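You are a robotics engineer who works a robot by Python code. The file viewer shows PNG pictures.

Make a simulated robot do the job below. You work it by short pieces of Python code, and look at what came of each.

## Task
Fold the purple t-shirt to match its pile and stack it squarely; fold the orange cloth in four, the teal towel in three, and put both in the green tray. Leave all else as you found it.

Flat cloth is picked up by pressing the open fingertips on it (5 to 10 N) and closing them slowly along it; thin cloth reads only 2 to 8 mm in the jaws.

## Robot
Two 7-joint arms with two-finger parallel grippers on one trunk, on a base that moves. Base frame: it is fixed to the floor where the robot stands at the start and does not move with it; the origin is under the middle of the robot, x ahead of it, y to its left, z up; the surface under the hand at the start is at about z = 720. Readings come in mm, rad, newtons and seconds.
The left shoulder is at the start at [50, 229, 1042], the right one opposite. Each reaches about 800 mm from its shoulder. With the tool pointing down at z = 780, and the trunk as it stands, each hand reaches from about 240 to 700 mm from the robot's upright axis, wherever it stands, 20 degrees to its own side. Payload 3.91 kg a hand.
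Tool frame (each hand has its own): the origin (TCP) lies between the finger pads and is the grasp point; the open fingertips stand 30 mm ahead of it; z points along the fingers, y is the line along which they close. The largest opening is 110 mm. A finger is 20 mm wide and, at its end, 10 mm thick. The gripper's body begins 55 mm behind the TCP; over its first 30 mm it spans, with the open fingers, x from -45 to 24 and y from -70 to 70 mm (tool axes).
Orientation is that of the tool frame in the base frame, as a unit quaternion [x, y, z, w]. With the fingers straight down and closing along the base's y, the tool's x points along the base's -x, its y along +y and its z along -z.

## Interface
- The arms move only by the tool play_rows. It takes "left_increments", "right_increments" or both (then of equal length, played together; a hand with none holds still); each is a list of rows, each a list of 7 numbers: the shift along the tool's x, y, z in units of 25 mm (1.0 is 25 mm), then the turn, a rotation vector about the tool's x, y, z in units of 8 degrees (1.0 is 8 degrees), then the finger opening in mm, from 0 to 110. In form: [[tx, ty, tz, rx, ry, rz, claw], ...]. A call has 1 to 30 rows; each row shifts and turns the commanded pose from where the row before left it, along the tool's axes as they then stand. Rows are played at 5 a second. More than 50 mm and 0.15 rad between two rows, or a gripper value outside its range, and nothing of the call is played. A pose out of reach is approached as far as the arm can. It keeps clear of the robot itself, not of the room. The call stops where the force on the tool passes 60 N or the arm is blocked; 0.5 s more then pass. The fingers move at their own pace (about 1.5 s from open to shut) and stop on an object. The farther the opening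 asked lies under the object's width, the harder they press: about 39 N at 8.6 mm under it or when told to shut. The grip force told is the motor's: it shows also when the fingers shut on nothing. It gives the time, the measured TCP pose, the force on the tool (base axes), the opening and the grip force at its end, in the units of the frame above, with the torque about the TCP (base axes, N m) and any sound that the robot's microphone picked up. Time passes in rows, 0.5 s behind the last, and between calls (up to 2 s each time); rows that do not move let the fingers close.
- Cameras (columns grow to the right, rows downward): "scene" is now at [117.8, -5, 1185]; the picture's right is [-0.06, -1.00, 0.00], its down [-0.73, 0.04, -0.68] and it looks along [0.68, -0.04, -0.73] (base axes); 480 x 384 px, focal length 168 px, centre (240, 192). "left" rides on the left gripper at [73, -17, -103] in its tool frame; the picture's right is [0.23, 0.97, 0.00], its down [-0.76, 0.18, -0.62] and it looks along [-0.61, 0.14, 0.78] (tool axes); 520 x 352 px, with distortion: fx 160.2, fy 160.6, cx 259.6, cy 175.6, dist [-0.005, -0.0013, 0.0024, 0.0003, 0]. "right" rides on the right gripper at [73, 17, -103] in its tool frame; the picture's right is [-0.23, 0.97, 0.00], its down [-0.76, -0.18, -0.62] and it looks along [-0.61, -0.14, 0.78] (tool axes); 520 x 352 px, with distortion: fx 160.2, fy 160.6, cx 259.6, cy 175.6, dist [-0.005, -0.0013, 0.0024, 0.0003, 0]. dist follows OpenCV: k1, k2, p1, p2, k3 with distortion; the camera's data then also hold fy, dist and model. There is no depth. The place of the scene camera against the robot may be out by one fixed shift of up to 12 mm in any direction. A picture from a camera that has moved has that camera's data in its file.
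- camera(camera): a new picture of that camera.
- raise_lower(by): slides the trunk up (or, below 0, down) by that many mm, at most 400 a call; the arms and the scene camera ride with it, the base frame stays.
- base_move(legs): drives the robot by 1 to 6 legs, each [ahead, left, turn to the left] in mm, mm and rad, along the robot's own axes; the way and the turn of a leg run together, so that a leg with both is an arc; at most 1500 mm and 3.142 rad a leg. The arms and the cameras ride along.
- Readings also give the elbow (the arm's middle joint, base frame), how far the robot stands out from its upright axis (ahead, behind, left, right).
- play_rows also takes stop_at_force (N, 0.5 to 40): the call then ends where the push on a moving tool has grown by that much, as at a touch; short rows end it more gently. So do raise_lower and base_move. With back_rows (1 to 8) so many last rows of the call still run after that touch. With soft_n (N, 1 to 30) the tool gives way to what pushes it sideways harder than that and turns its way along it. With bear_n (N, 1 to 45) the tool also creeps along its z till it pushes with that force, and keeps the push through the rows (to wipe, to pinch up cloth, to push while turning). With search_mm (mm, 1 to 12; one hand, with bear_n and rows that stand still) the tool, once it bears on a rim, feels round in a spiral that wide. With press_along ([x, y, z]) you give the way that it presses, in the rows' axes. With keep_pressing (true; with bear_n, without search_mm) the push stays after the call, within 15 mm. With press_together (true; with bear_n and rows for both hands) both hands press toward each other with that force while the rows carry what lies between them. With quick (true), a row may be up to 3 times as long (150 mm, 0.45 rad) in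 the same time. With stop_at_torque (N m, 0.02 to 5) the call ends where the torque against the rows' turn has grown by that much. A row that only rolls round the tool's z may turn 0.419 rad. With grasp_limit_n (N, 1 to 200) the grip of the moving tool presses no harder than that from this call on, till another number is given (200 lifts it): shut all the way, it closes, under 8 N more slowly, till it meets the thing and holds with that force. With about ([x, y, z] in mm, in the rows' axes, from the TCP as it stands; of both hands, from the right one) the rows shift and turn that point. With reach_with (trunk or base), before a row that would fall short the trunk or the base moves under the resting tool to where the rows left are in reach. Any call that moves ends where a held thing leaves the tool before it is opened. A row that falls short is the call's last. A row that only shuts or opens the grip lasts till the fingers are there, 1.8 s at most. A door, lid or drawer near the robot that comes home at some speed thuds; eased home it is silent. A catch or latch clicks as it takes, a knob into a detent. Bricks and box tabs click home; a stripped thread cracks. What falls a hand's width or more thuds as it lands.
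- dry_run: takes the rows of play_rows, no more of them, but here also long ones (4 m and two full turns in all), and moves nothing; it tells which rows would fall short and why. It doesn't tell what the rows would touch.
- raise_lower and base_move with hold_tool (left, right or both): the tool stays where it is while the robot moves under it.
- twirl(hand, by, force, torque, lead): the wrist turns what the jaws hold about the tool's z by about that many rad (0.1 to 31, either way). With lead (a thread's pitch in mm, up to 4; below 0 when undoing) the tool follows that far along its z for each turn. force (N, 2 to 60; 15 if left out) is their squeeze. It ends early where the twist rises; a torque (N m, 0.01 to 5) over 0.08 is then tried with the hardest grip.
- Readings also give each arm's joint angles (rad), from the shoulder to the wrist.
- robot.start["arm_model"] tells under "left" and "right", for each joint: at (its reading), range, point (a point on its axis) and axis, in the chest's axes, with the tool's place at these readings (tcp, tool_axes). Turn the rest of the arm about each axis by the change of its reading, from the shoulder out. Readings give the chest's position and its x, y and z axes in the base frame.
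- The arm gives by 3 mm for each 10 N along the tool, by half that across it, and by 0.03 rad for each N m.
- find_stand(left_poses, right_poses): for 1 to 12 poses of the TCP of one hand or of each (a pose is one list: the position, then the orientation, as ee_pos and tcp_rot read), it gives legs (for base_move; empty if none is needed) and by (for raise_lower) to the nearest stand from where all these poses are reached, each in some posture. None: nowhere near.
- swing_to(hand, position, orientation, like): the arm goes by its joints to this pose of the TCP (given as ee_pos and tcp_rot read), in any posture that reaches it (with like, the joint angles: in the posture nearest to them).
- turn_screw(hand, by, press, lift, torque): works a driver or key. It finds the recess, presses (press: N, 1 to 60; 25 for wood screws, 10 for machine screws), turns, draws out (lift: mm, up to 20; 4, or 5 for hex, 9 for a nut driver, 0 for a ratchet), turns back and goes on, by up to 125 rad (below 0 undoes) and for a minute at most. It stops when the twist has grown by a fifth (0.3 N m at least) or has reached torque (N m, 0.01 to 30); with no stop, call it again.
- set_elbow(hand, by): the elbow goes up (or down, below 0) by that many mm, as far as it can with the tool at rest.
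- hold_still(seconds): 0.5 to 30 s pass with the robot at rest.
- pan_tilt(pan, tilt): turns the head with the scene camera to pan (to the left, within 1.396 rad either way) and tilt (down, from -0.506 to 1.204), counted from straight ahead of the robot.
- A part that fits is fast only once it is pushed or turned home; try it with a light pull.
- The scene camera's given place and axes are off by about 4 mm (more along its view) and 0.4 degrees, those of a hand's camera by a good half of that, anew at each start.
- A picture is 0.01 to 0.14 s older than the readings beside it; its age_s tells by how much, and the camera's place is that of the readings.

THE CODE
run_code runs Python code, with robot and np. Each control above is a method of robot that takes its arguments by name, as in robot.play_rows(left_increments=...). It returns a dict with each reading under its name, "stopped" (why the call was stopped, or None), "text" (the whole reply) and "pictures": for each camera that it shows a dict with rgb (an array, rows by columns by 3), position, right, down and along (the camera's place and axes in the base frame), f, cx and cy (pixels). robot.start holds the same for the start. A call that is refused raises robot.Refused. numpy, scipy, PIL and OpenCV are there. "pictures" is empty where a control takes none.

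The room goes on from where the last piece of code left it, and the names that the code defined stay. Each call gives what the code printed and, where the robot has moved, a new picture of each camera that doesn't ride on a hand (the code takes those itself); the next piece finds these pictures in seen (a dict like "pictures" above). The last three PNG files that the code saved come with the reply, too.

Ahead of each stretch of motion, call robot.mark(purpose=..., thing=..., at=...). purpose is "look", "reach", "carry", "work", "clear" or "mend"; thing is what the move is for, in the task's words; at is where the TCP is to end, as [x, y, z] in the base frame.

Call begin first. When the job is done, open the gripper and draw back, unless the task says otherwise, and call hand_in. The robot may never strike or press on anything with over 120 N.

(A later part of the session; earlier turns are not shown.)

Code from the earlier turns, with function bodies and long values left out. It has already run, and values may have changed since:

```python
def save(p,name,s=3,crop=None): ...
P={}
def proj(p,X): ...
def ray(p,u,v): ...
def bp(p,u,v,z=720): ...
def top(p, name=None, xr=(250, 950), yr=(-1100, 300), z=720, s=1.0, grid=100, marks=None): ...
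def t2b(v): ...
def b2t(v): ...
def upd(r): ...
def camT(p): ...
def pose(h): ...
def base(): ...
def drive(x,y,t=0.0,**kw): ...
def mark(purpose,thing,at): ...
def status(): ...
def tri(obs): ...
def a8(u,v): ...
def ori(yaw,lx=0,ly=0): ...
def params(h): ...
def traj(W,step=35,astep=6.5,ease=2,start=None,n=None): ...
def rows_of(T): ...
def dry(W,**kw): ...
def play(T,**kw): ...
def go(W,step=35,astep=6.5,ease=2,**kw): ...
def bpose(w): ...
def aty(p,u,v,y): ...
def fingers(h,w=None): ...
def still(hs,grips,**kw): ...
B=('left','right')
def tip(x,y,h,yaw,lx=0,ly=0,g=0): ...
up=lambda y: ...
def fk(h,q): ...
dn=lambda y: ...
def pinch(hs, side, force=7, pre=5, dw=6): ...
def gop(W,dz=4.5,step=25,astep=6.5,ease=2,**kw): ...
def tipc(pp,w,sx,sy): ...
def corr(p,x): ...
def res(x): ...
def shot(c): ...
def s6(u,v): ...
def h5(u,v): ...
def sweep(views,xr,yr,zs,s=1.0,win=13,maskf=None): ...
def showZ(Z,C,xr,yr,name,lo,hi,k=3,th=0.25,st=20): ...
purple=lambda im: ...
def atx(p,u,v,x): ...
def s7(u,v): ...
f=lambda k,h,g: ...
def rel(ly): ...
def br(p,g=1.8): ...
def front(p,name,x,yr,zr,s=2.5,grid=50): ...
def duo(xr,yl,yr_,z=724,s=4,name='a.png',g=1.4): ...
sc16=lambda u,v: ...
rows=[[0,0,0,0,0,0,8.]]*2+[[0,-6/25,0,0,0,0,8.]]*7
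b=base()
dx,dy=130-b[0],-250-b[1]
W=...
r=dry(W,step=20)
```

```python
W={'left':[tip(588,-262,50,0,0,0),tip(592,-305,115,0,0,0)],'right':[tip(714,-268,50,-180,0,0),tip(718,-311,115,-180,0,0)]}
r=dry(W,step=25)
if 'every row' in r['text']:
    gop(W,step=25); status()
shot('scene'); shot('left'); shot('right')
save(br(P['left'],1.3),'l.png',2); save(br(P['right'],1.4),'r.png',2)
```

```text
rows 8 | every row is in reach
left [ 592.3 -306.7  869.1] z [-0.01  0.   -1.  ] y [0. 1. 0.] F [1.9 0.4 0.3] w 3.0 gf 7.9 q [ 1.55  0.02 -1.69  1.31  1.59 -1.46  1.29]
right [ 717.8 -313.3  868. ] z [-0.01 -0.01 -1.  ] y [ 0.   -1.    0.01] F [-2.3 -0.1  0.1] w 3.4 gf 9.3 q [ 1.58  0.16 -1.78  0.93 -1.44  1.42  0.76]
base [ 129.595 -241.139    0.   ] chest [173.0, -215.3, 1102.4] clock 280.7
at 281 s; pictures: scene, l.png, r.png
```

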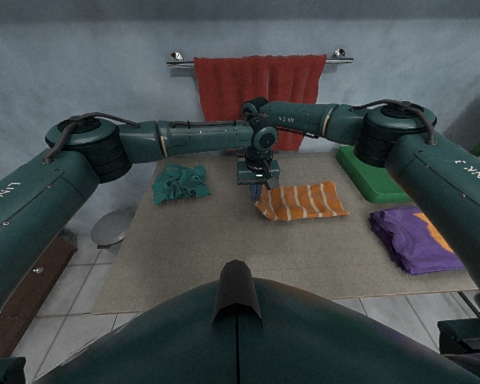

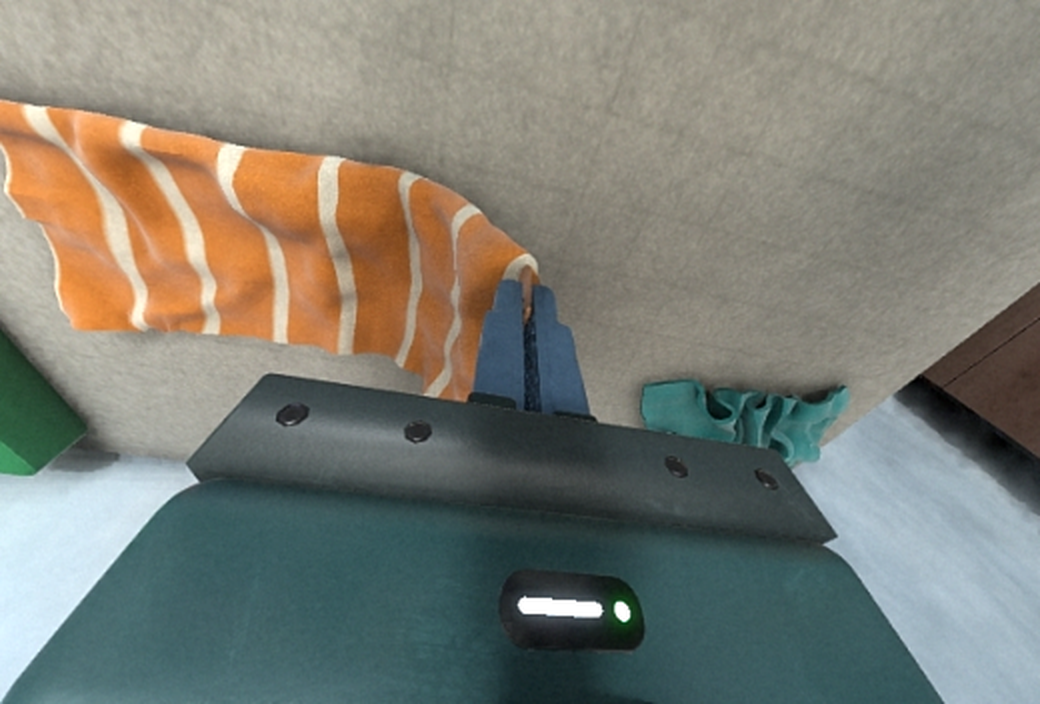

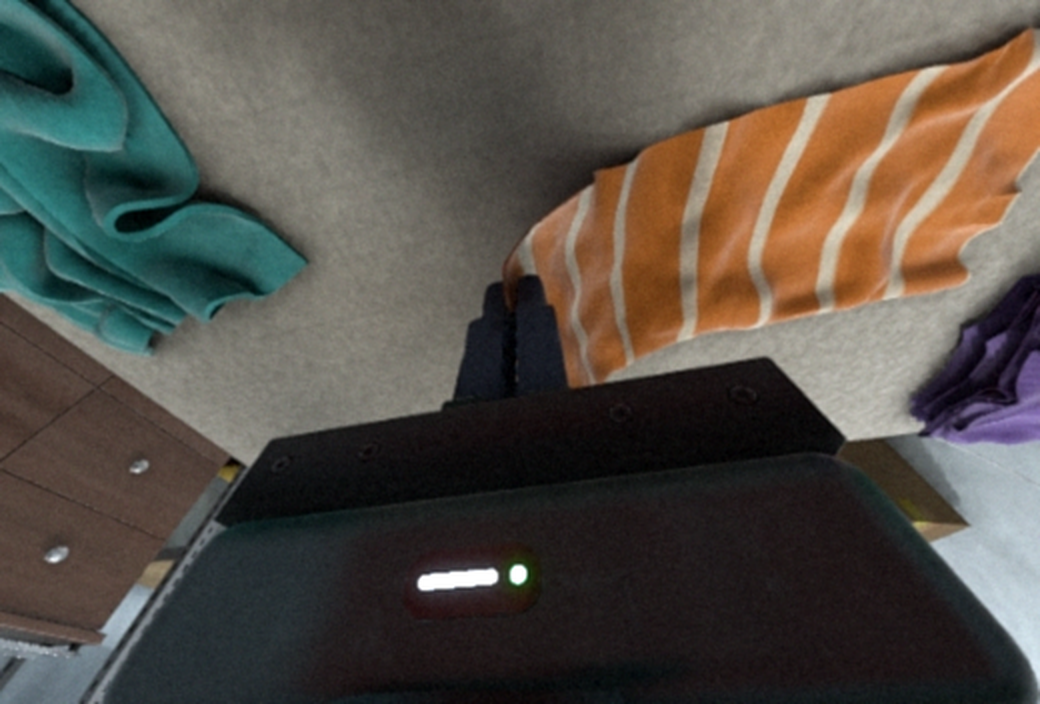

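```python
drive(130,-497,0.0); status()
pl=[(-595,70,6),(-612,32,10),(-618,16,10)]
W={'left':[tip(596,y,h,0,0,l) for y,h,l in pl],'right':[tip(720,y-7,h,-180,0,l) for y,h,l in pl]}
r=dry(W,step=20)
if 'every row' in r['text']:
    go(W,step=20); status()
shot('scene'); shot('left'); shot('right')
duo({'left':(540,720),'right':(620,800)},(-700,-420),(-700,-420),s=2,z=728)
save(br(P['left'],1.3),'l.png',2); save(br(P['right'],1.4),'r.png',2)
```

```text
left [ 592.5 -565.   868.3] z [-0.01  0.   -1.  ] y [0. 1. 0.] F [ 1.9 -0.2  0.2] w 3.0 gf 7.8 q [ 1.55  0.02 -1.69  1.31  1.59 -1.45  1.29]
right [ 717.9 -571.5  867.7] z [-0.01 -0.01 -1.  ] y [ 0.   -1.    0.01] F [-1.7 -0.4 -0.1] w 3.4 gf 8.9 q [ 1.58  0.16 -1.78  0.93 -1.44  1.42  0.76]
base [ 1.25953e+02 -5.00158e+02 -2.00000e-03] chest [219.9, -468.4, 1102.2] clock 283.4
rows 8 | every row is in reach
left [ 596.1 -621.8  767.9] z [ 0.    0.17 -0.98] y [-0.    0.98  0.17] F [ 0.4 -0.2  1.4] w 3.0 gf 7.7 q [ 1.35 -0.37 -1.82  0.73  1.48 -1.46  1.15]
right [ 719.1 -630.7  767.3] z [-0.    0.17 -0.99] y [-0.   -0.99 -0.17] F [-0.  -0.6  0.4] w 3.4 gf 9.3 q [ 1.38  0.34 -1.74  0.94 -1.43  1.18  0.57]
base [ 1.25945e+02 -4.99648e+02 -2.00000e-03] chest [219.4, -467.6, 1102.2] clock 286.4
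at 286 s; pictures: scene, a.png, l.png, r.png
```

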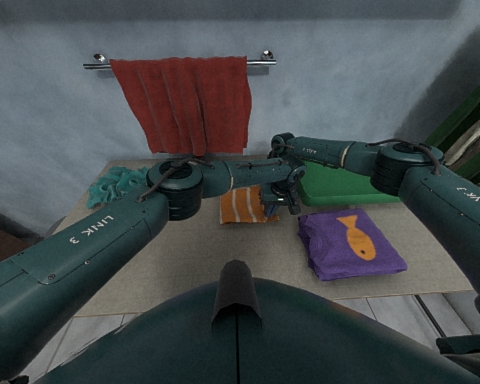

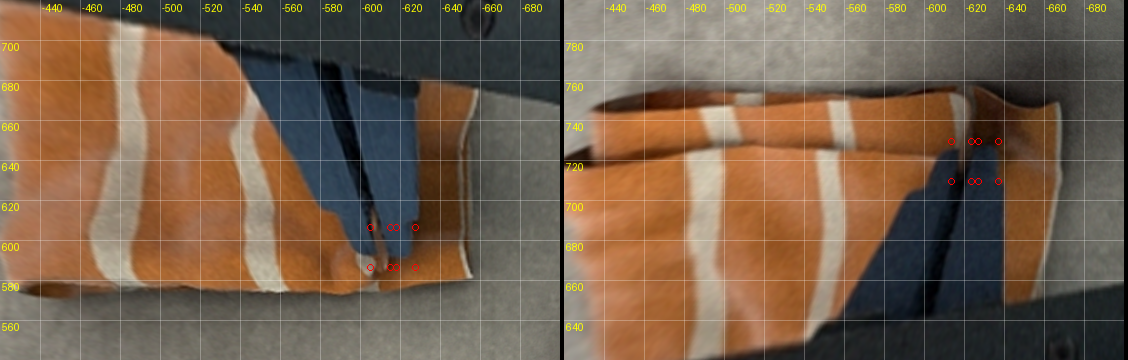

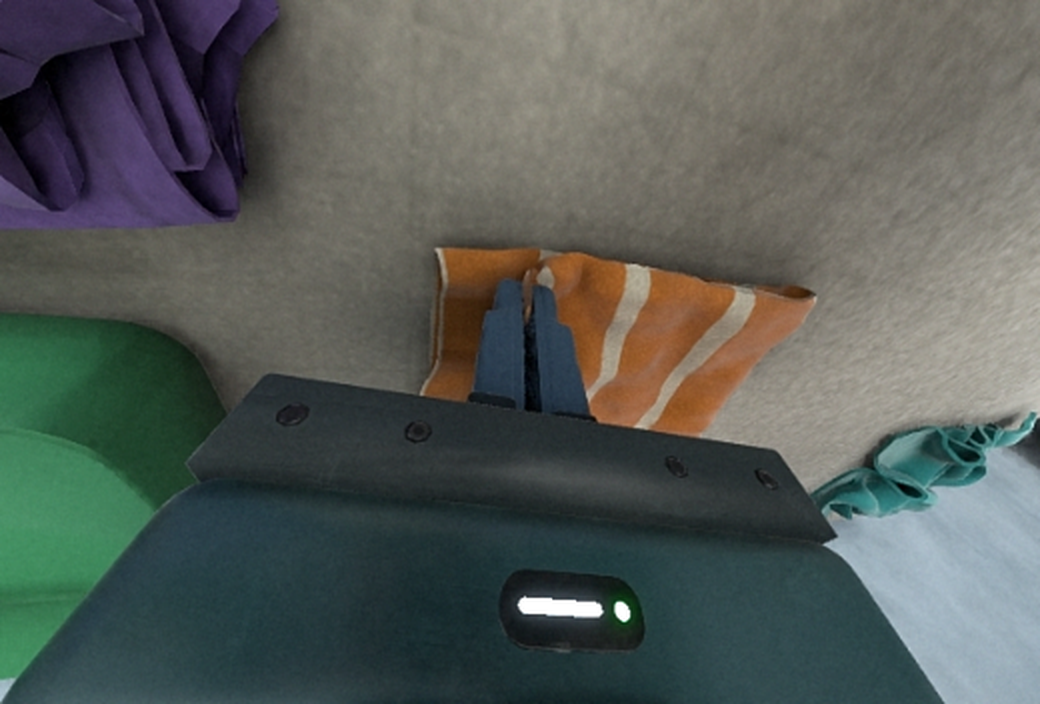

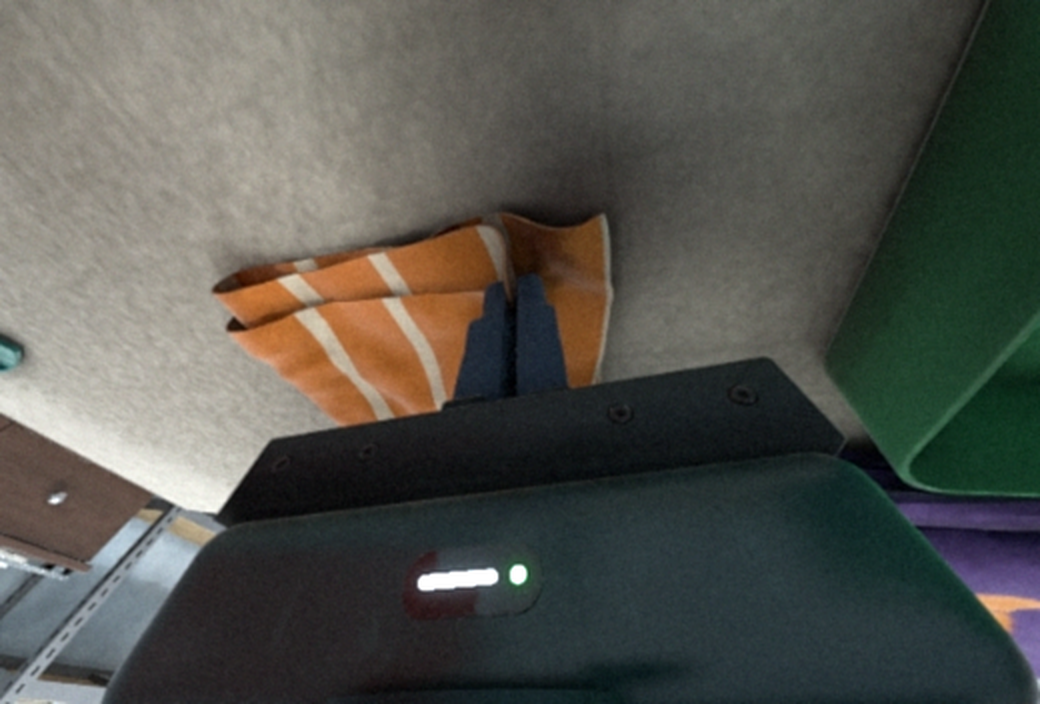

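```python
mark('clear','orange cloth',[600,-640,850])
W1={'left':[tip(596,-627,18,0,0,8,26)],'right':[tip(720,-635,16,-180,0,8,26)]}
W2={'left':[tip(596,-650,17,0,0,2,26),tip(596,-668,17,0,0,-4,26),tip(594,-670,40,0,0,-5,26),tip(560,-620,110,0,0,-2,26)],
    'right':[tip(720,-658,14,-180,0,2,26),tip(720,-676,14,-180,0,-4,26),tip(720,-678,40,-180,0,-5,26),tip(705,-650,110,-180,0,-2,26)]}
r=dry({h:W1[h]+W2[h] for h in B})
if 'every row' in r['text']:
    go(W1,step=4,ease=1); go(W2,step=18,ease=1); status()
shot('scene'); shot('left'); shot('right')
duo({'left':(540,790),'right':(540,790)},(-710,-410),(-710,-410),s=2,z=730)
save(br(P['left'],1.3),'l.png',2); save(br(P['right'],1.4),'r.png',2)
```

```text
rows 8 | every row is in reach
left [ 559.6 -618.8  862.4] z [-0.   -0.04 -1.  ] y [-0.    1.   -0.04] F [-0.1  0.1  0.5] w 25.4 gf 0.0 q [ 1.53 -0.1  -1.69  1.29  1.57 -1.41  1.4 ]
right [ 705.1 -648.3  861.7] z [-0.   -0.04 -1.  ] y [ 0.   -1.    0.04] F [ 0.2 -0.8 -0.4] w 26.3 gf 0.1 q [ 1.6   0.39 -1.8   1.15 -1.49  1.41  0.75]
base [ 1.25945e+02 -4.99648e+02 -2.00000e-03] chest [219.4, -467.5, 1102.5] clock 290.5
at 291 s; pictures: scene, a.png, l.png, r.png
```

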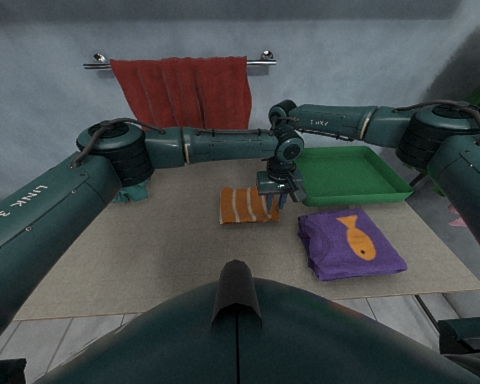

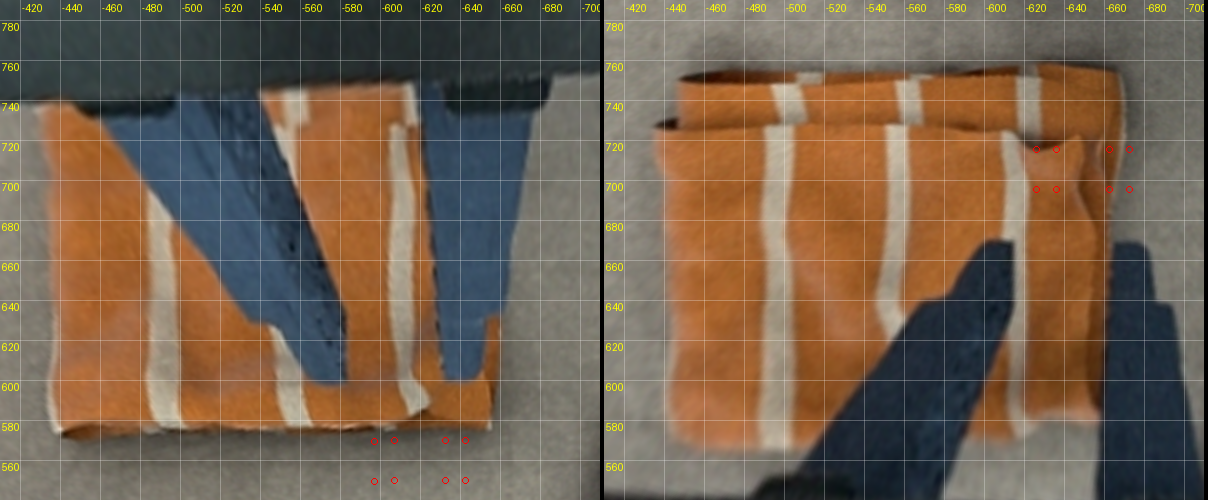

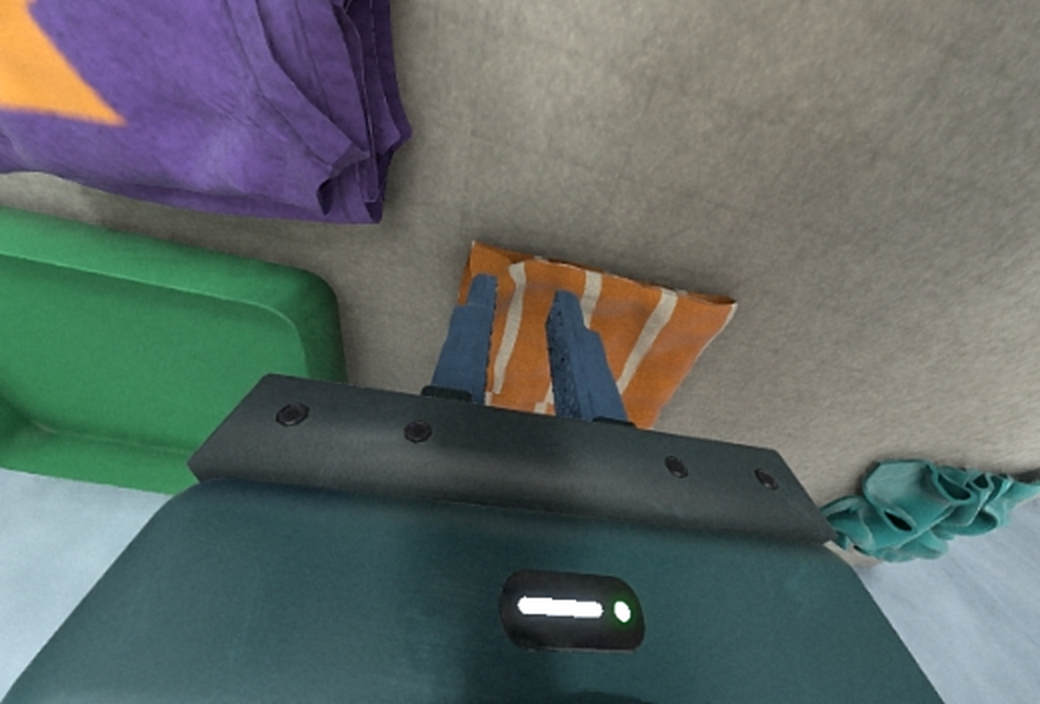

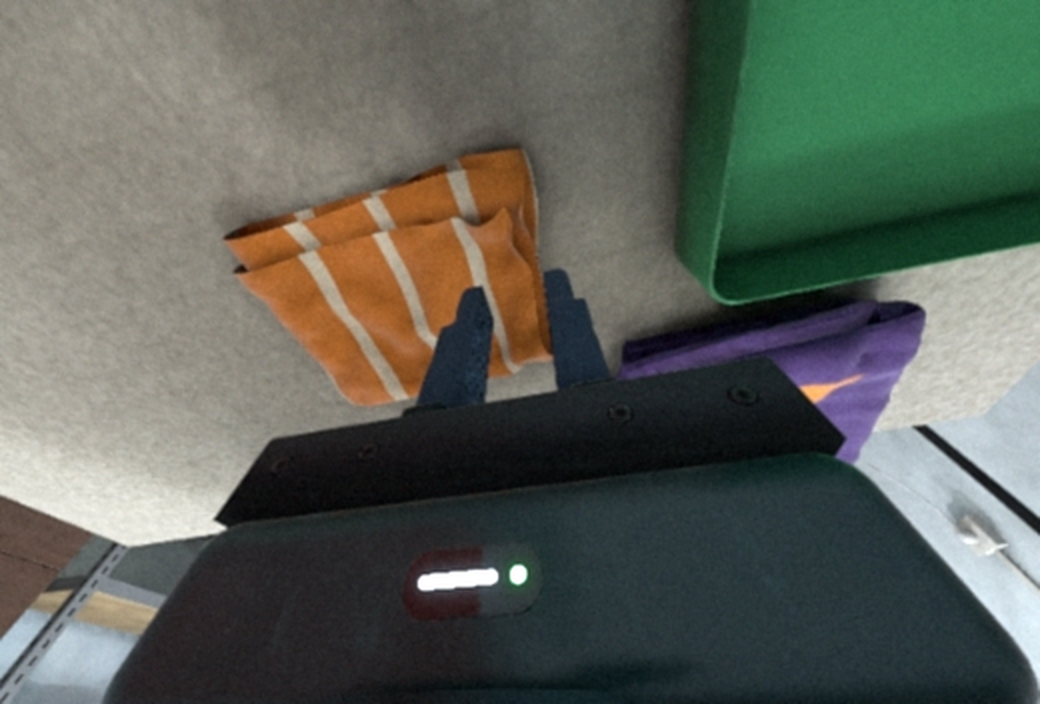

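```python
save(br(P['right'],1.5),'r.png',6,(105,65,295,210)); save(br(P['left'],1.4),'l.png',6,(215,110,385,220)); save(br(P['scene'],1.4),'s.png',12,(210,175,295,235))
```

```text
at 291 s; pictures: r.png, l.png, s.png
```

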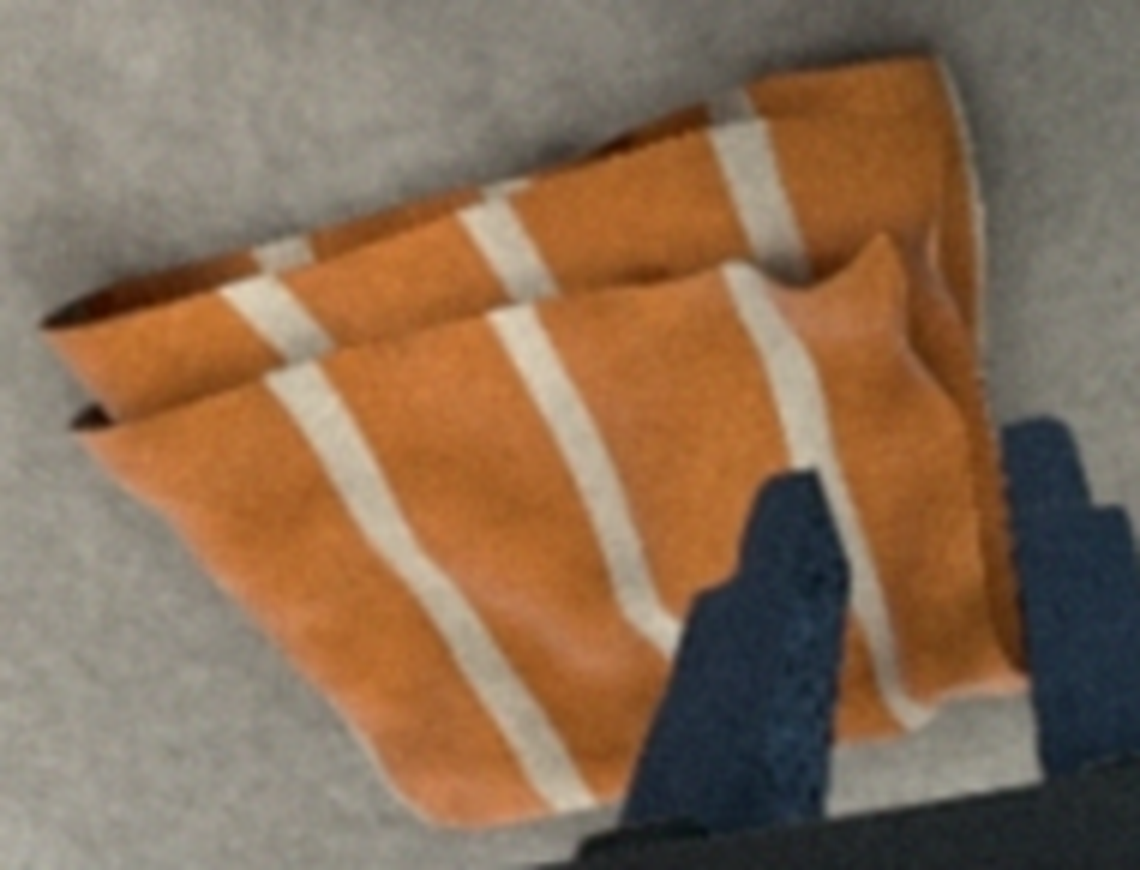

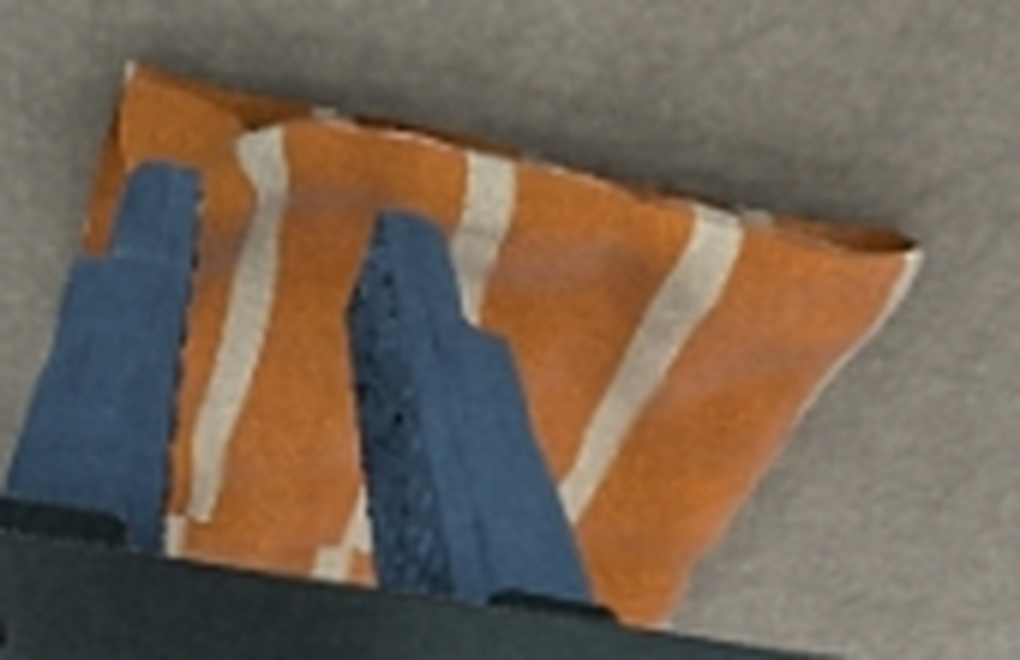

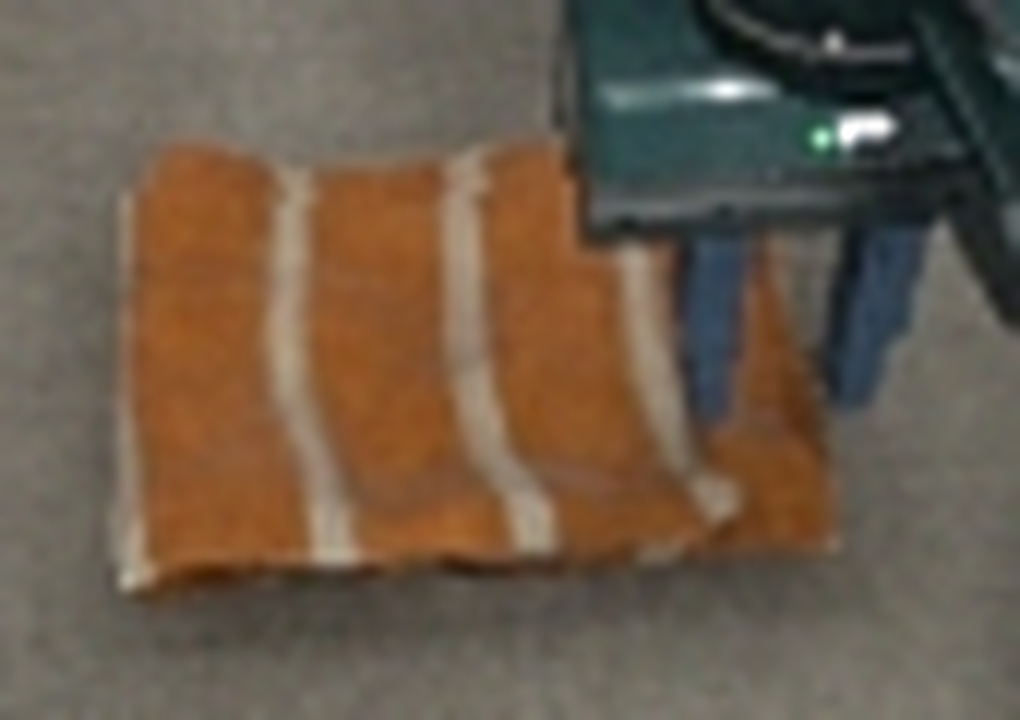

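```python
mark('work','orange cloth',[704,-606,762])
W={'right':[tip(684,-608,45,-180,0,0,26),tip(678,-602,13,-180,0,0,26)],'left':[tip(535,-540,125,-10,0,0,26),tip(520,-470,130,-20,0,0,26)]}
r=dry(W,step=28)
if 'every row' in r['text']:
    go(W,step=28,ease=1)
    rows=[[0,0,0,0,0,0,26.]]*3+[[5.2/25,0.8/25,0,0,0,0,26.]]*5   # yaw -180: tool x = +x, tool y = -y
    upd(robot.play_rows(right_increments=rows,bear_n=2)); status()
    mark('clear','orange cloth',[680,-600,870])
    gop({'right':[tip(704,-606,40,-180,0,0,26),tip(670,-600,120,-175,0,0,26)]},dz=1.5,step=28); status()
shot('scene'); shot('left'); shot('right')
duo({'left':(540,790),'right':(540,790)},(-710,-410),(-710,-410),s=2,z=730)
save(br(P['right'],1.4),'r.png',2)
```

```text
rows 8 | every row is in reach
left [ 519.9 -470.9  881.3] z [ 0. -0. -1.] y [ 0.35  0.94 -0.  ] F [-0.2  0.1  0.5] w 25.4 gf 0.1 q [ 1.6   0.38 -1.7   1.87  1.56 -1.45  1.14]
right [ 704.4 -606.2  759.1] z [ 0. -0. -1.] y [ 0. -1.  0.] F [-0.1 -0.4  0.2] w 26.3 gf 0.0 q [ 1.4   0.24 -1.82  0.97 -1.54  1.24  0.74]
base [ 1.25945e+02 -4.99648e+02 -2.00000e-03] chest [219.4, -467.5, 1102.3] clock 294.3
left [ 519.9 -470.8  881.3] z [ 0. -0. -1.] y [ 0.35  0.94 -0.  ] F [-0.2  0.   0.5] w 25.4 gf 0.0 q [ 1.6   0.38 -1.7   1.87  1.56 -1.45  1.14]
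right [ 670.5 -600.2  874.1] z [ 0.  0. -1.] y [ 0.08 -1.   -0.  ] F [-0.1 -0.5  0.1] w 26.3 gf 0.1 q [ 1.61  0.38 -1.76  1.32 -1.49  1.41  0.85]
base [ 1.25945e+02 -4.99648e+02 -2.00000e-03] chest [219.4, -467.5, 1102.3] clock 296.2
at 296 s; pictures: scene, a.png, r.png
```

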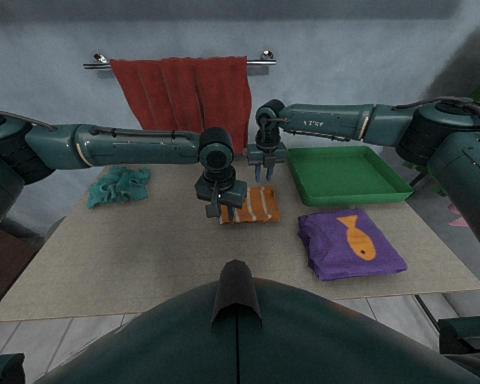

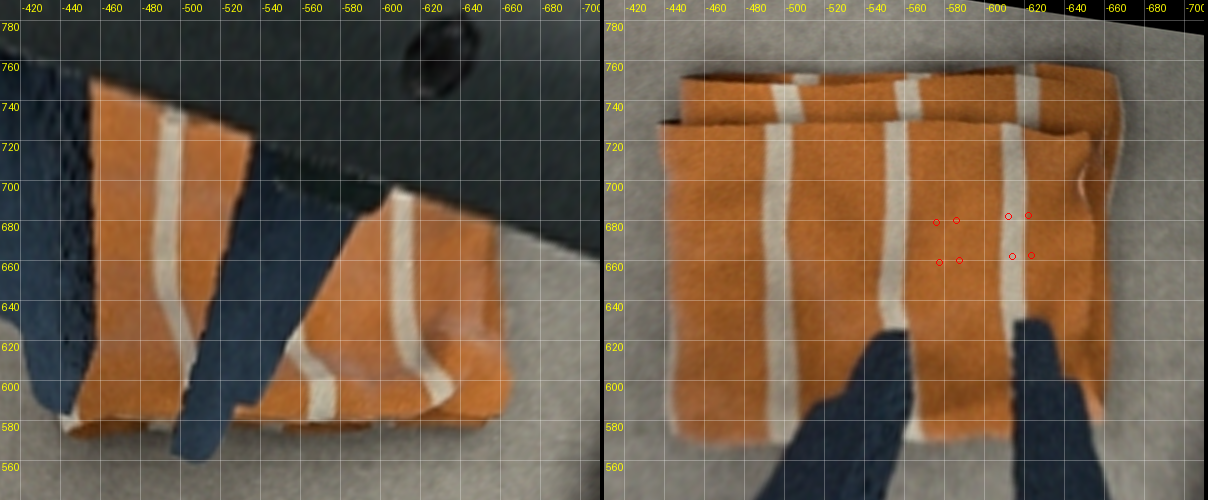

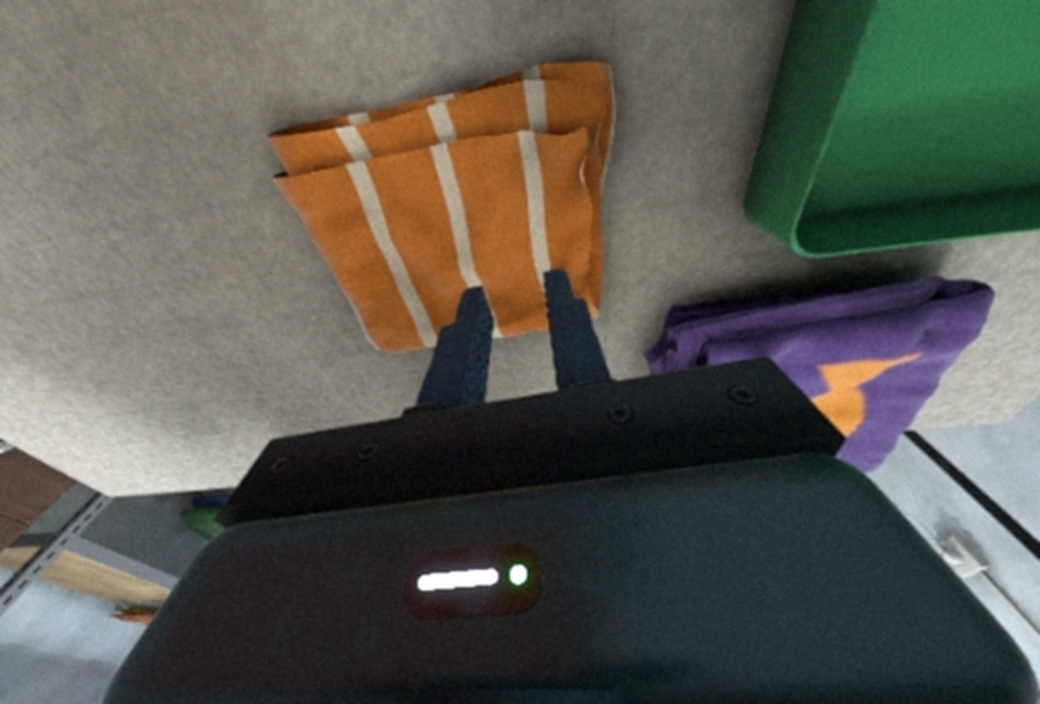

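```python
mark('mend','orange cloth',[704,-606,757])
go({'right':[tip(676,-601,30,-180,0,0,26),tip(678,-602,5.5,-180,0,0,26)]},step=28,ease=1); status()
rows=[[0,0,0,0,0,0,26.]]*2+[[5.2/25,0.8/25,0,0,0,0,26.]]*5
upd(robot.play_rows(right_increments=rows,bear_n=2.5)); status()
mark('clear','orange cloth',[670,-600,870])
gop({'right':[tip(704,-606,40,-180,0,0,26),tip(660,-600,120,-170,0,0,26)]},dz=1.5,step=28); status()
shot('scene'); shot('left'); shot('right')
duo({'left':(540,790),'right':(540,790)},(-710,-410),(-710,-410),s=2,z=730)
save(br(P['right'],1.4),'r.png',2)
```

```text
left [ 519.9 -470.9  881.3] z [ 0. -0. -1.] y [ 0.35  0.94 -0.  ] F [-0.1  0.1  0.4] w 25.4 gf 0.0 q [ 1.6   0.38 -1.7   1.87  1.56 -1.45  1.14]
right [ 677.3 -602.4  756.8] z [-0.01  0.   -1.  ] y [ 0. -1. -0.] F [ 0.3 -0.2  0.2] w 26.3 gf 0.0 q [ 1.4   0.3  -1.82  1.13 -1.59  1.23  0.85]
base [ 1.25945e+02 -4.99648e+02 -2.00000e-03] chest [219.4, -467.5, 1102.3] clock 297.8
left [ 519.6 -470.7  881.5] z [ 0. -0. -1.] y [ 0.35  0.94 -0.  ] F [-0.2  0.2  0.4] w 25.4 gf 0.1 q [ 1.6   0.38 -1.7   1.87  1.56 -1.45  1.14]
right [ 701.7 -606.   756. ] z [-0.  0. -1.] y [ 0.01 -1.   -0.  ] F [-1.8  0.2  4.5] w 26.3 gf 0.1 q [ 1.39  0.24 -1.8   0.97 -1.56  1.25  0.74]
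base [ 1.25945e+02 -4.99648e+02 -2.00000e-03] chest [219.0, -467.4, 1102.3] clock 299.6
left [ 519.9 -470.8  881.3] z [ 0. -0. -1.] y [ 0.35  0.94 -0.  ] F [-0.2  0.1  0.6] w 25.4 gf 0.0 q [ 1.6   0.38 -1.7   1.87  1.56 -1.45  1.14]
right [ 661.3 -600.4  871.8] z [ 0.  0. -1.] y [ 0.17 -0.98  0.  ] F [ 0.  -0.4 -0.2] w 26.3 gf 0.0 q [ 1.6   0.4  -1.74  1.36 -1.52  1.42  0.78]
base [ 1.25945e+02 -4.99648e+02 -2.00000e-03] chest [219.4, -467.5, 1102.3] clock 301.6
at 302 s; pictures: scene, a.png, r.png
```

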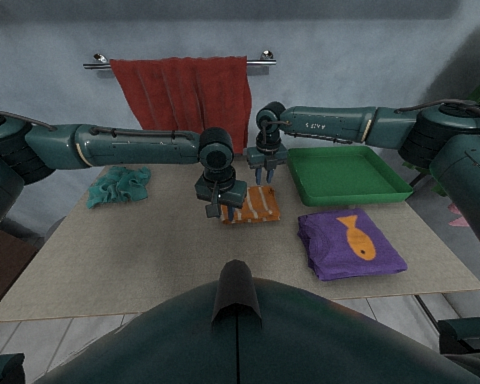

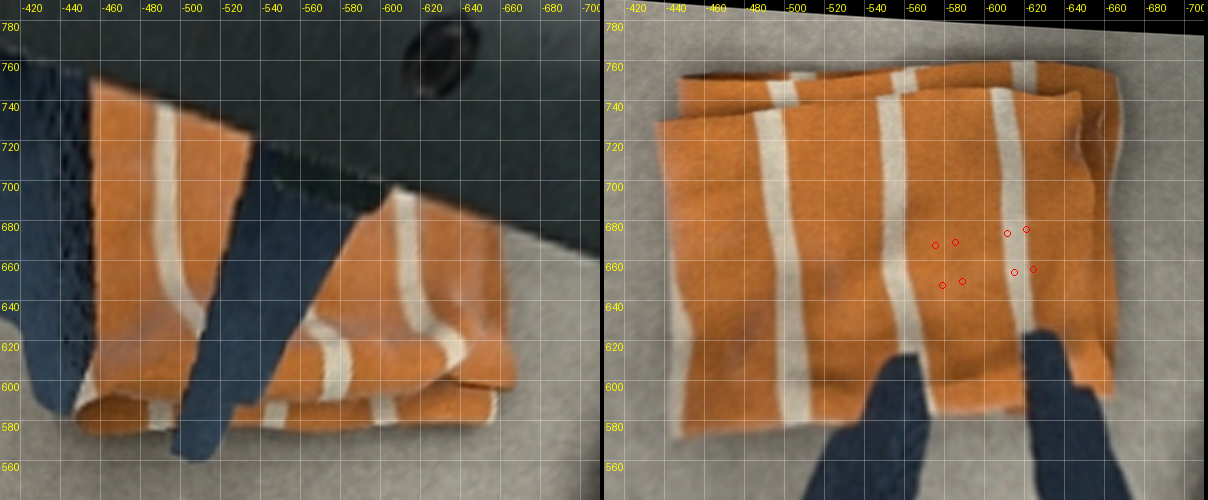

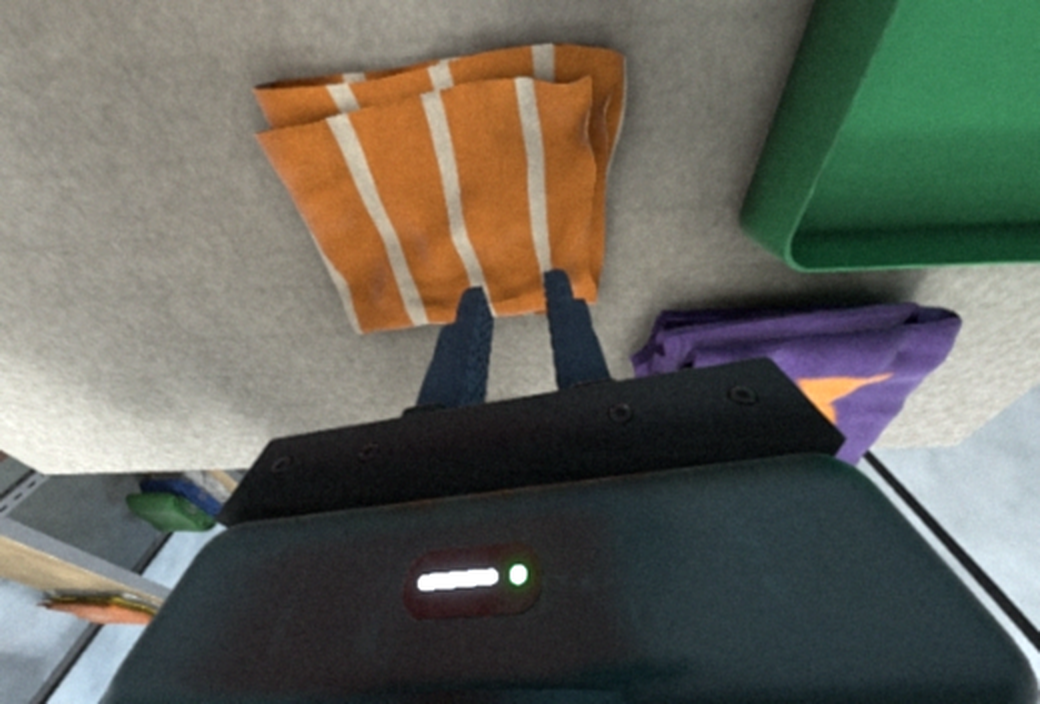

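```python
orange_done={k:P[k] for k in P}
mark('reach','teal towel',[680,60,860])
b=base(); dx,dy=130-b[0],-35-b[1]
W={'left':[tip(670-dx,62-dy,115,-90,0,0,44)],'right':[tip(700-dx,-135-dy,115,-105,0,0,44)]}
r=dry(W,astep=8)
if 'every row' in r['text']:
    go(W,astep=8); status()
    drive(130,-35,0.0); status()
shot('scene'); shot('left'); shot('right')
t1={k:P[k] for k in P}
save(br(P['scene'],1.3),'s.png',2);save(br(P['left'],1.3),'l.png',2); save(br(P['right'],1.4),'r.png',2)
```

```text
rows 11 | every row is in reach
left [ 665.7 -401.3  867.4] z [-0.01  0.   -1.  ] y [ 1.   -0.   -0.01] F [-0.1  0.2  0.6] w 43.4 gf 0.1 q [ 1.55  0.39 -1.69  1.33  1.58 -1.45 -0.63]
right [ 696.  -598.6  867.4] z [-0. -0. -1.] y [ 0.97 -0.26 -0.  ] F [ 0.  -0.3  0.1] w 42.2 gf 0.0 q [ 1.56  0.31 -1.71  1.15 -1.52  1.44 -0.48]
base [ 1.25945e+02 -4.99648e+02 -2.00000e-03] chest [219.5, -467.5, 1103.0] clock 304.8
left [669.4  67.9 867.5] z [-0.  0. -1.] y [ 1. -0. -0.] F [-0.1  0.1  0.4] w 43.4 gf 0.1 q [ 1.55  0.39 -1.68  1.33  1.58 -1.45 -0.63]
right [ 699.5 -129.7  867.7] z [-0. -0. -1.] y [ 0.97 -0.26 -0.  ] F [ 0.2 -0.1  0. ] w 42.2 gf 0.0 q [ 1.56  0.31 -1.71  1.15 -1.52  1.44 -0.47]
base [ 1.35168e+02 -3.24000e+01 -2.00000e-03] chest [138.1, -5.1, 1102.9] clock 309.2
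at 309 s; pictures: scene, s.png, l.png, r.png
```

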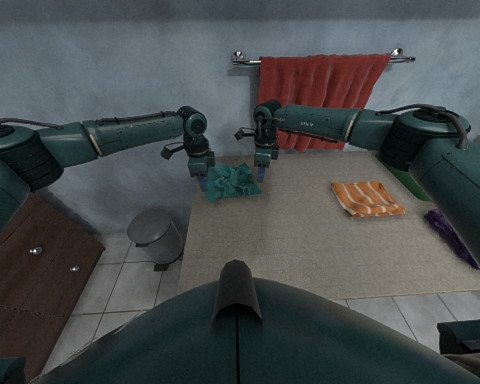

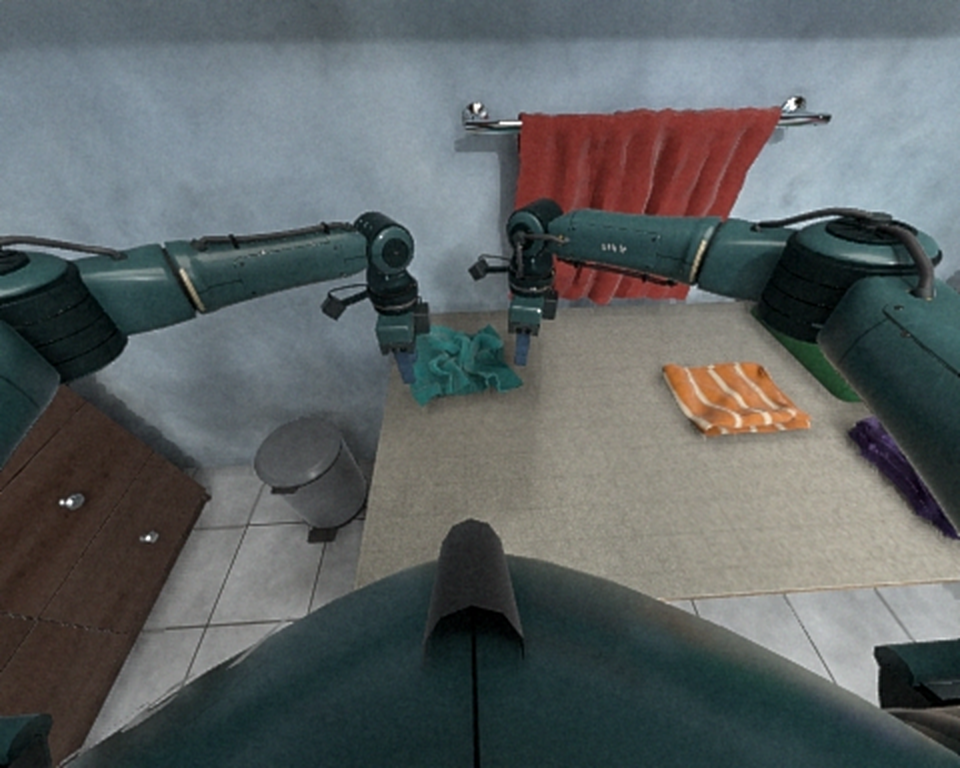

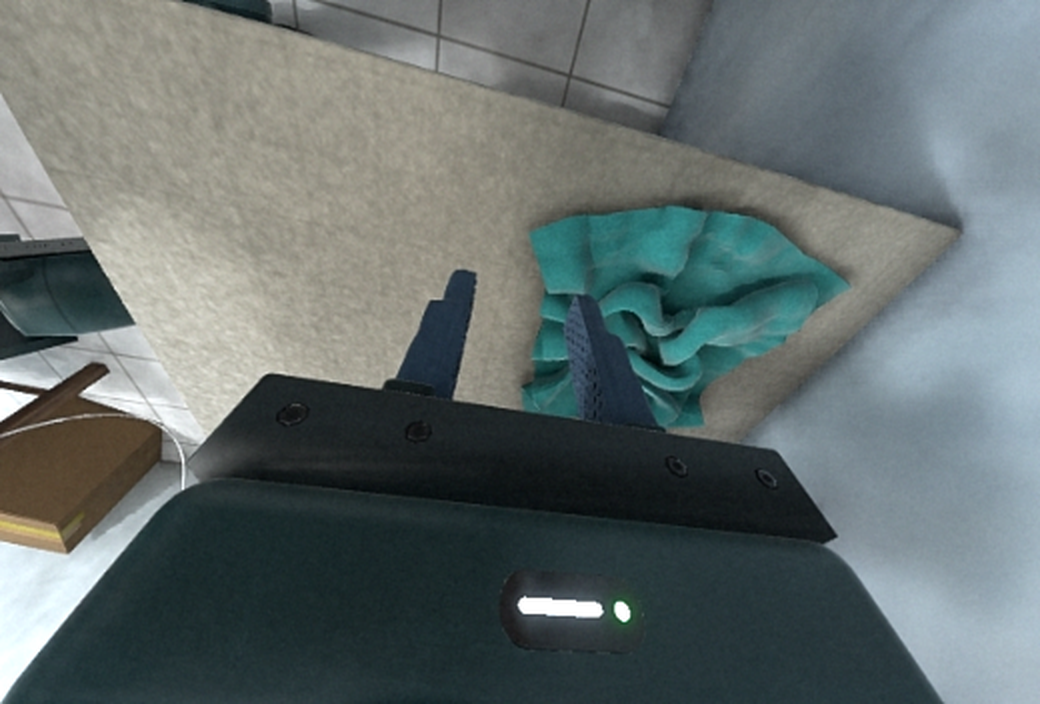

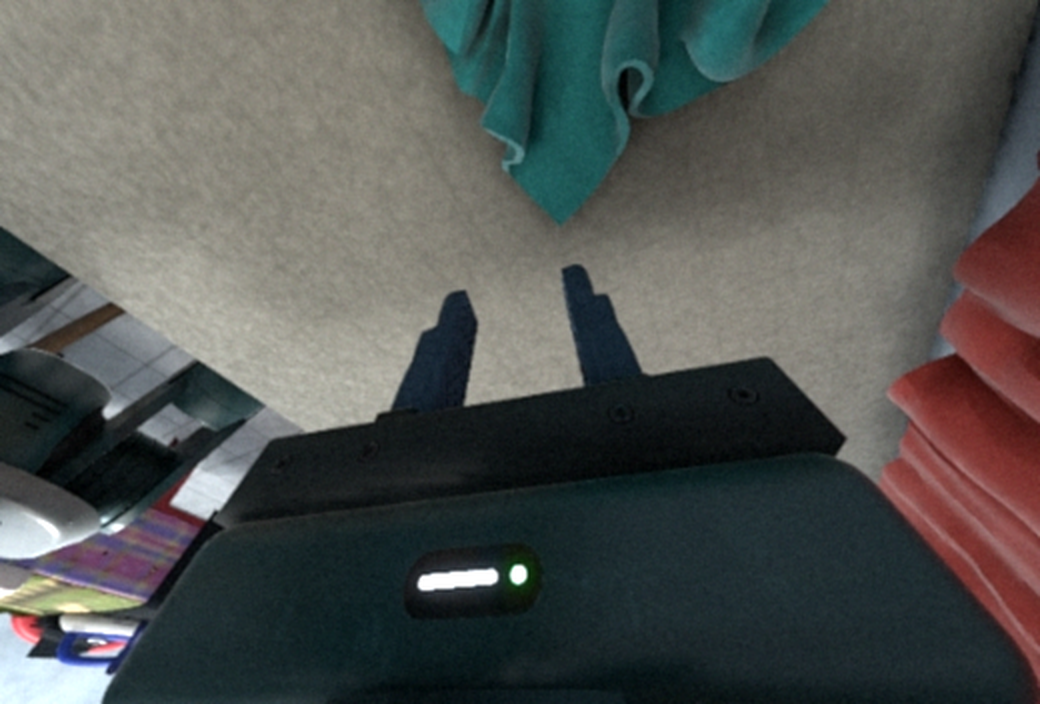

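```python
duo({'left':(640,980),'right':(640,900)},(-60,150),(-180,0),s=3,z=725,g=1.6)
save(br(P['left'],1.5),'l.png',6,(255,90,435,225))
print('NL',bp(P['left'],531/2,230/2,726),'NR',bp(P['right'],562/2,223/2,725))
print(tri([(P['left'],531/2,230/2),(P['scene'],421/2,405/2)]))
```

```text
NL [677.40089482  66.75683932 726.        ] NR [ 728.45227616 -144.97795026  725.        ]
(array([677.7,  67. , 730.8]), [[0.3, 0.9], [-0.3, 0.2]])
at 309 s; pictures: a.png, l.png
```

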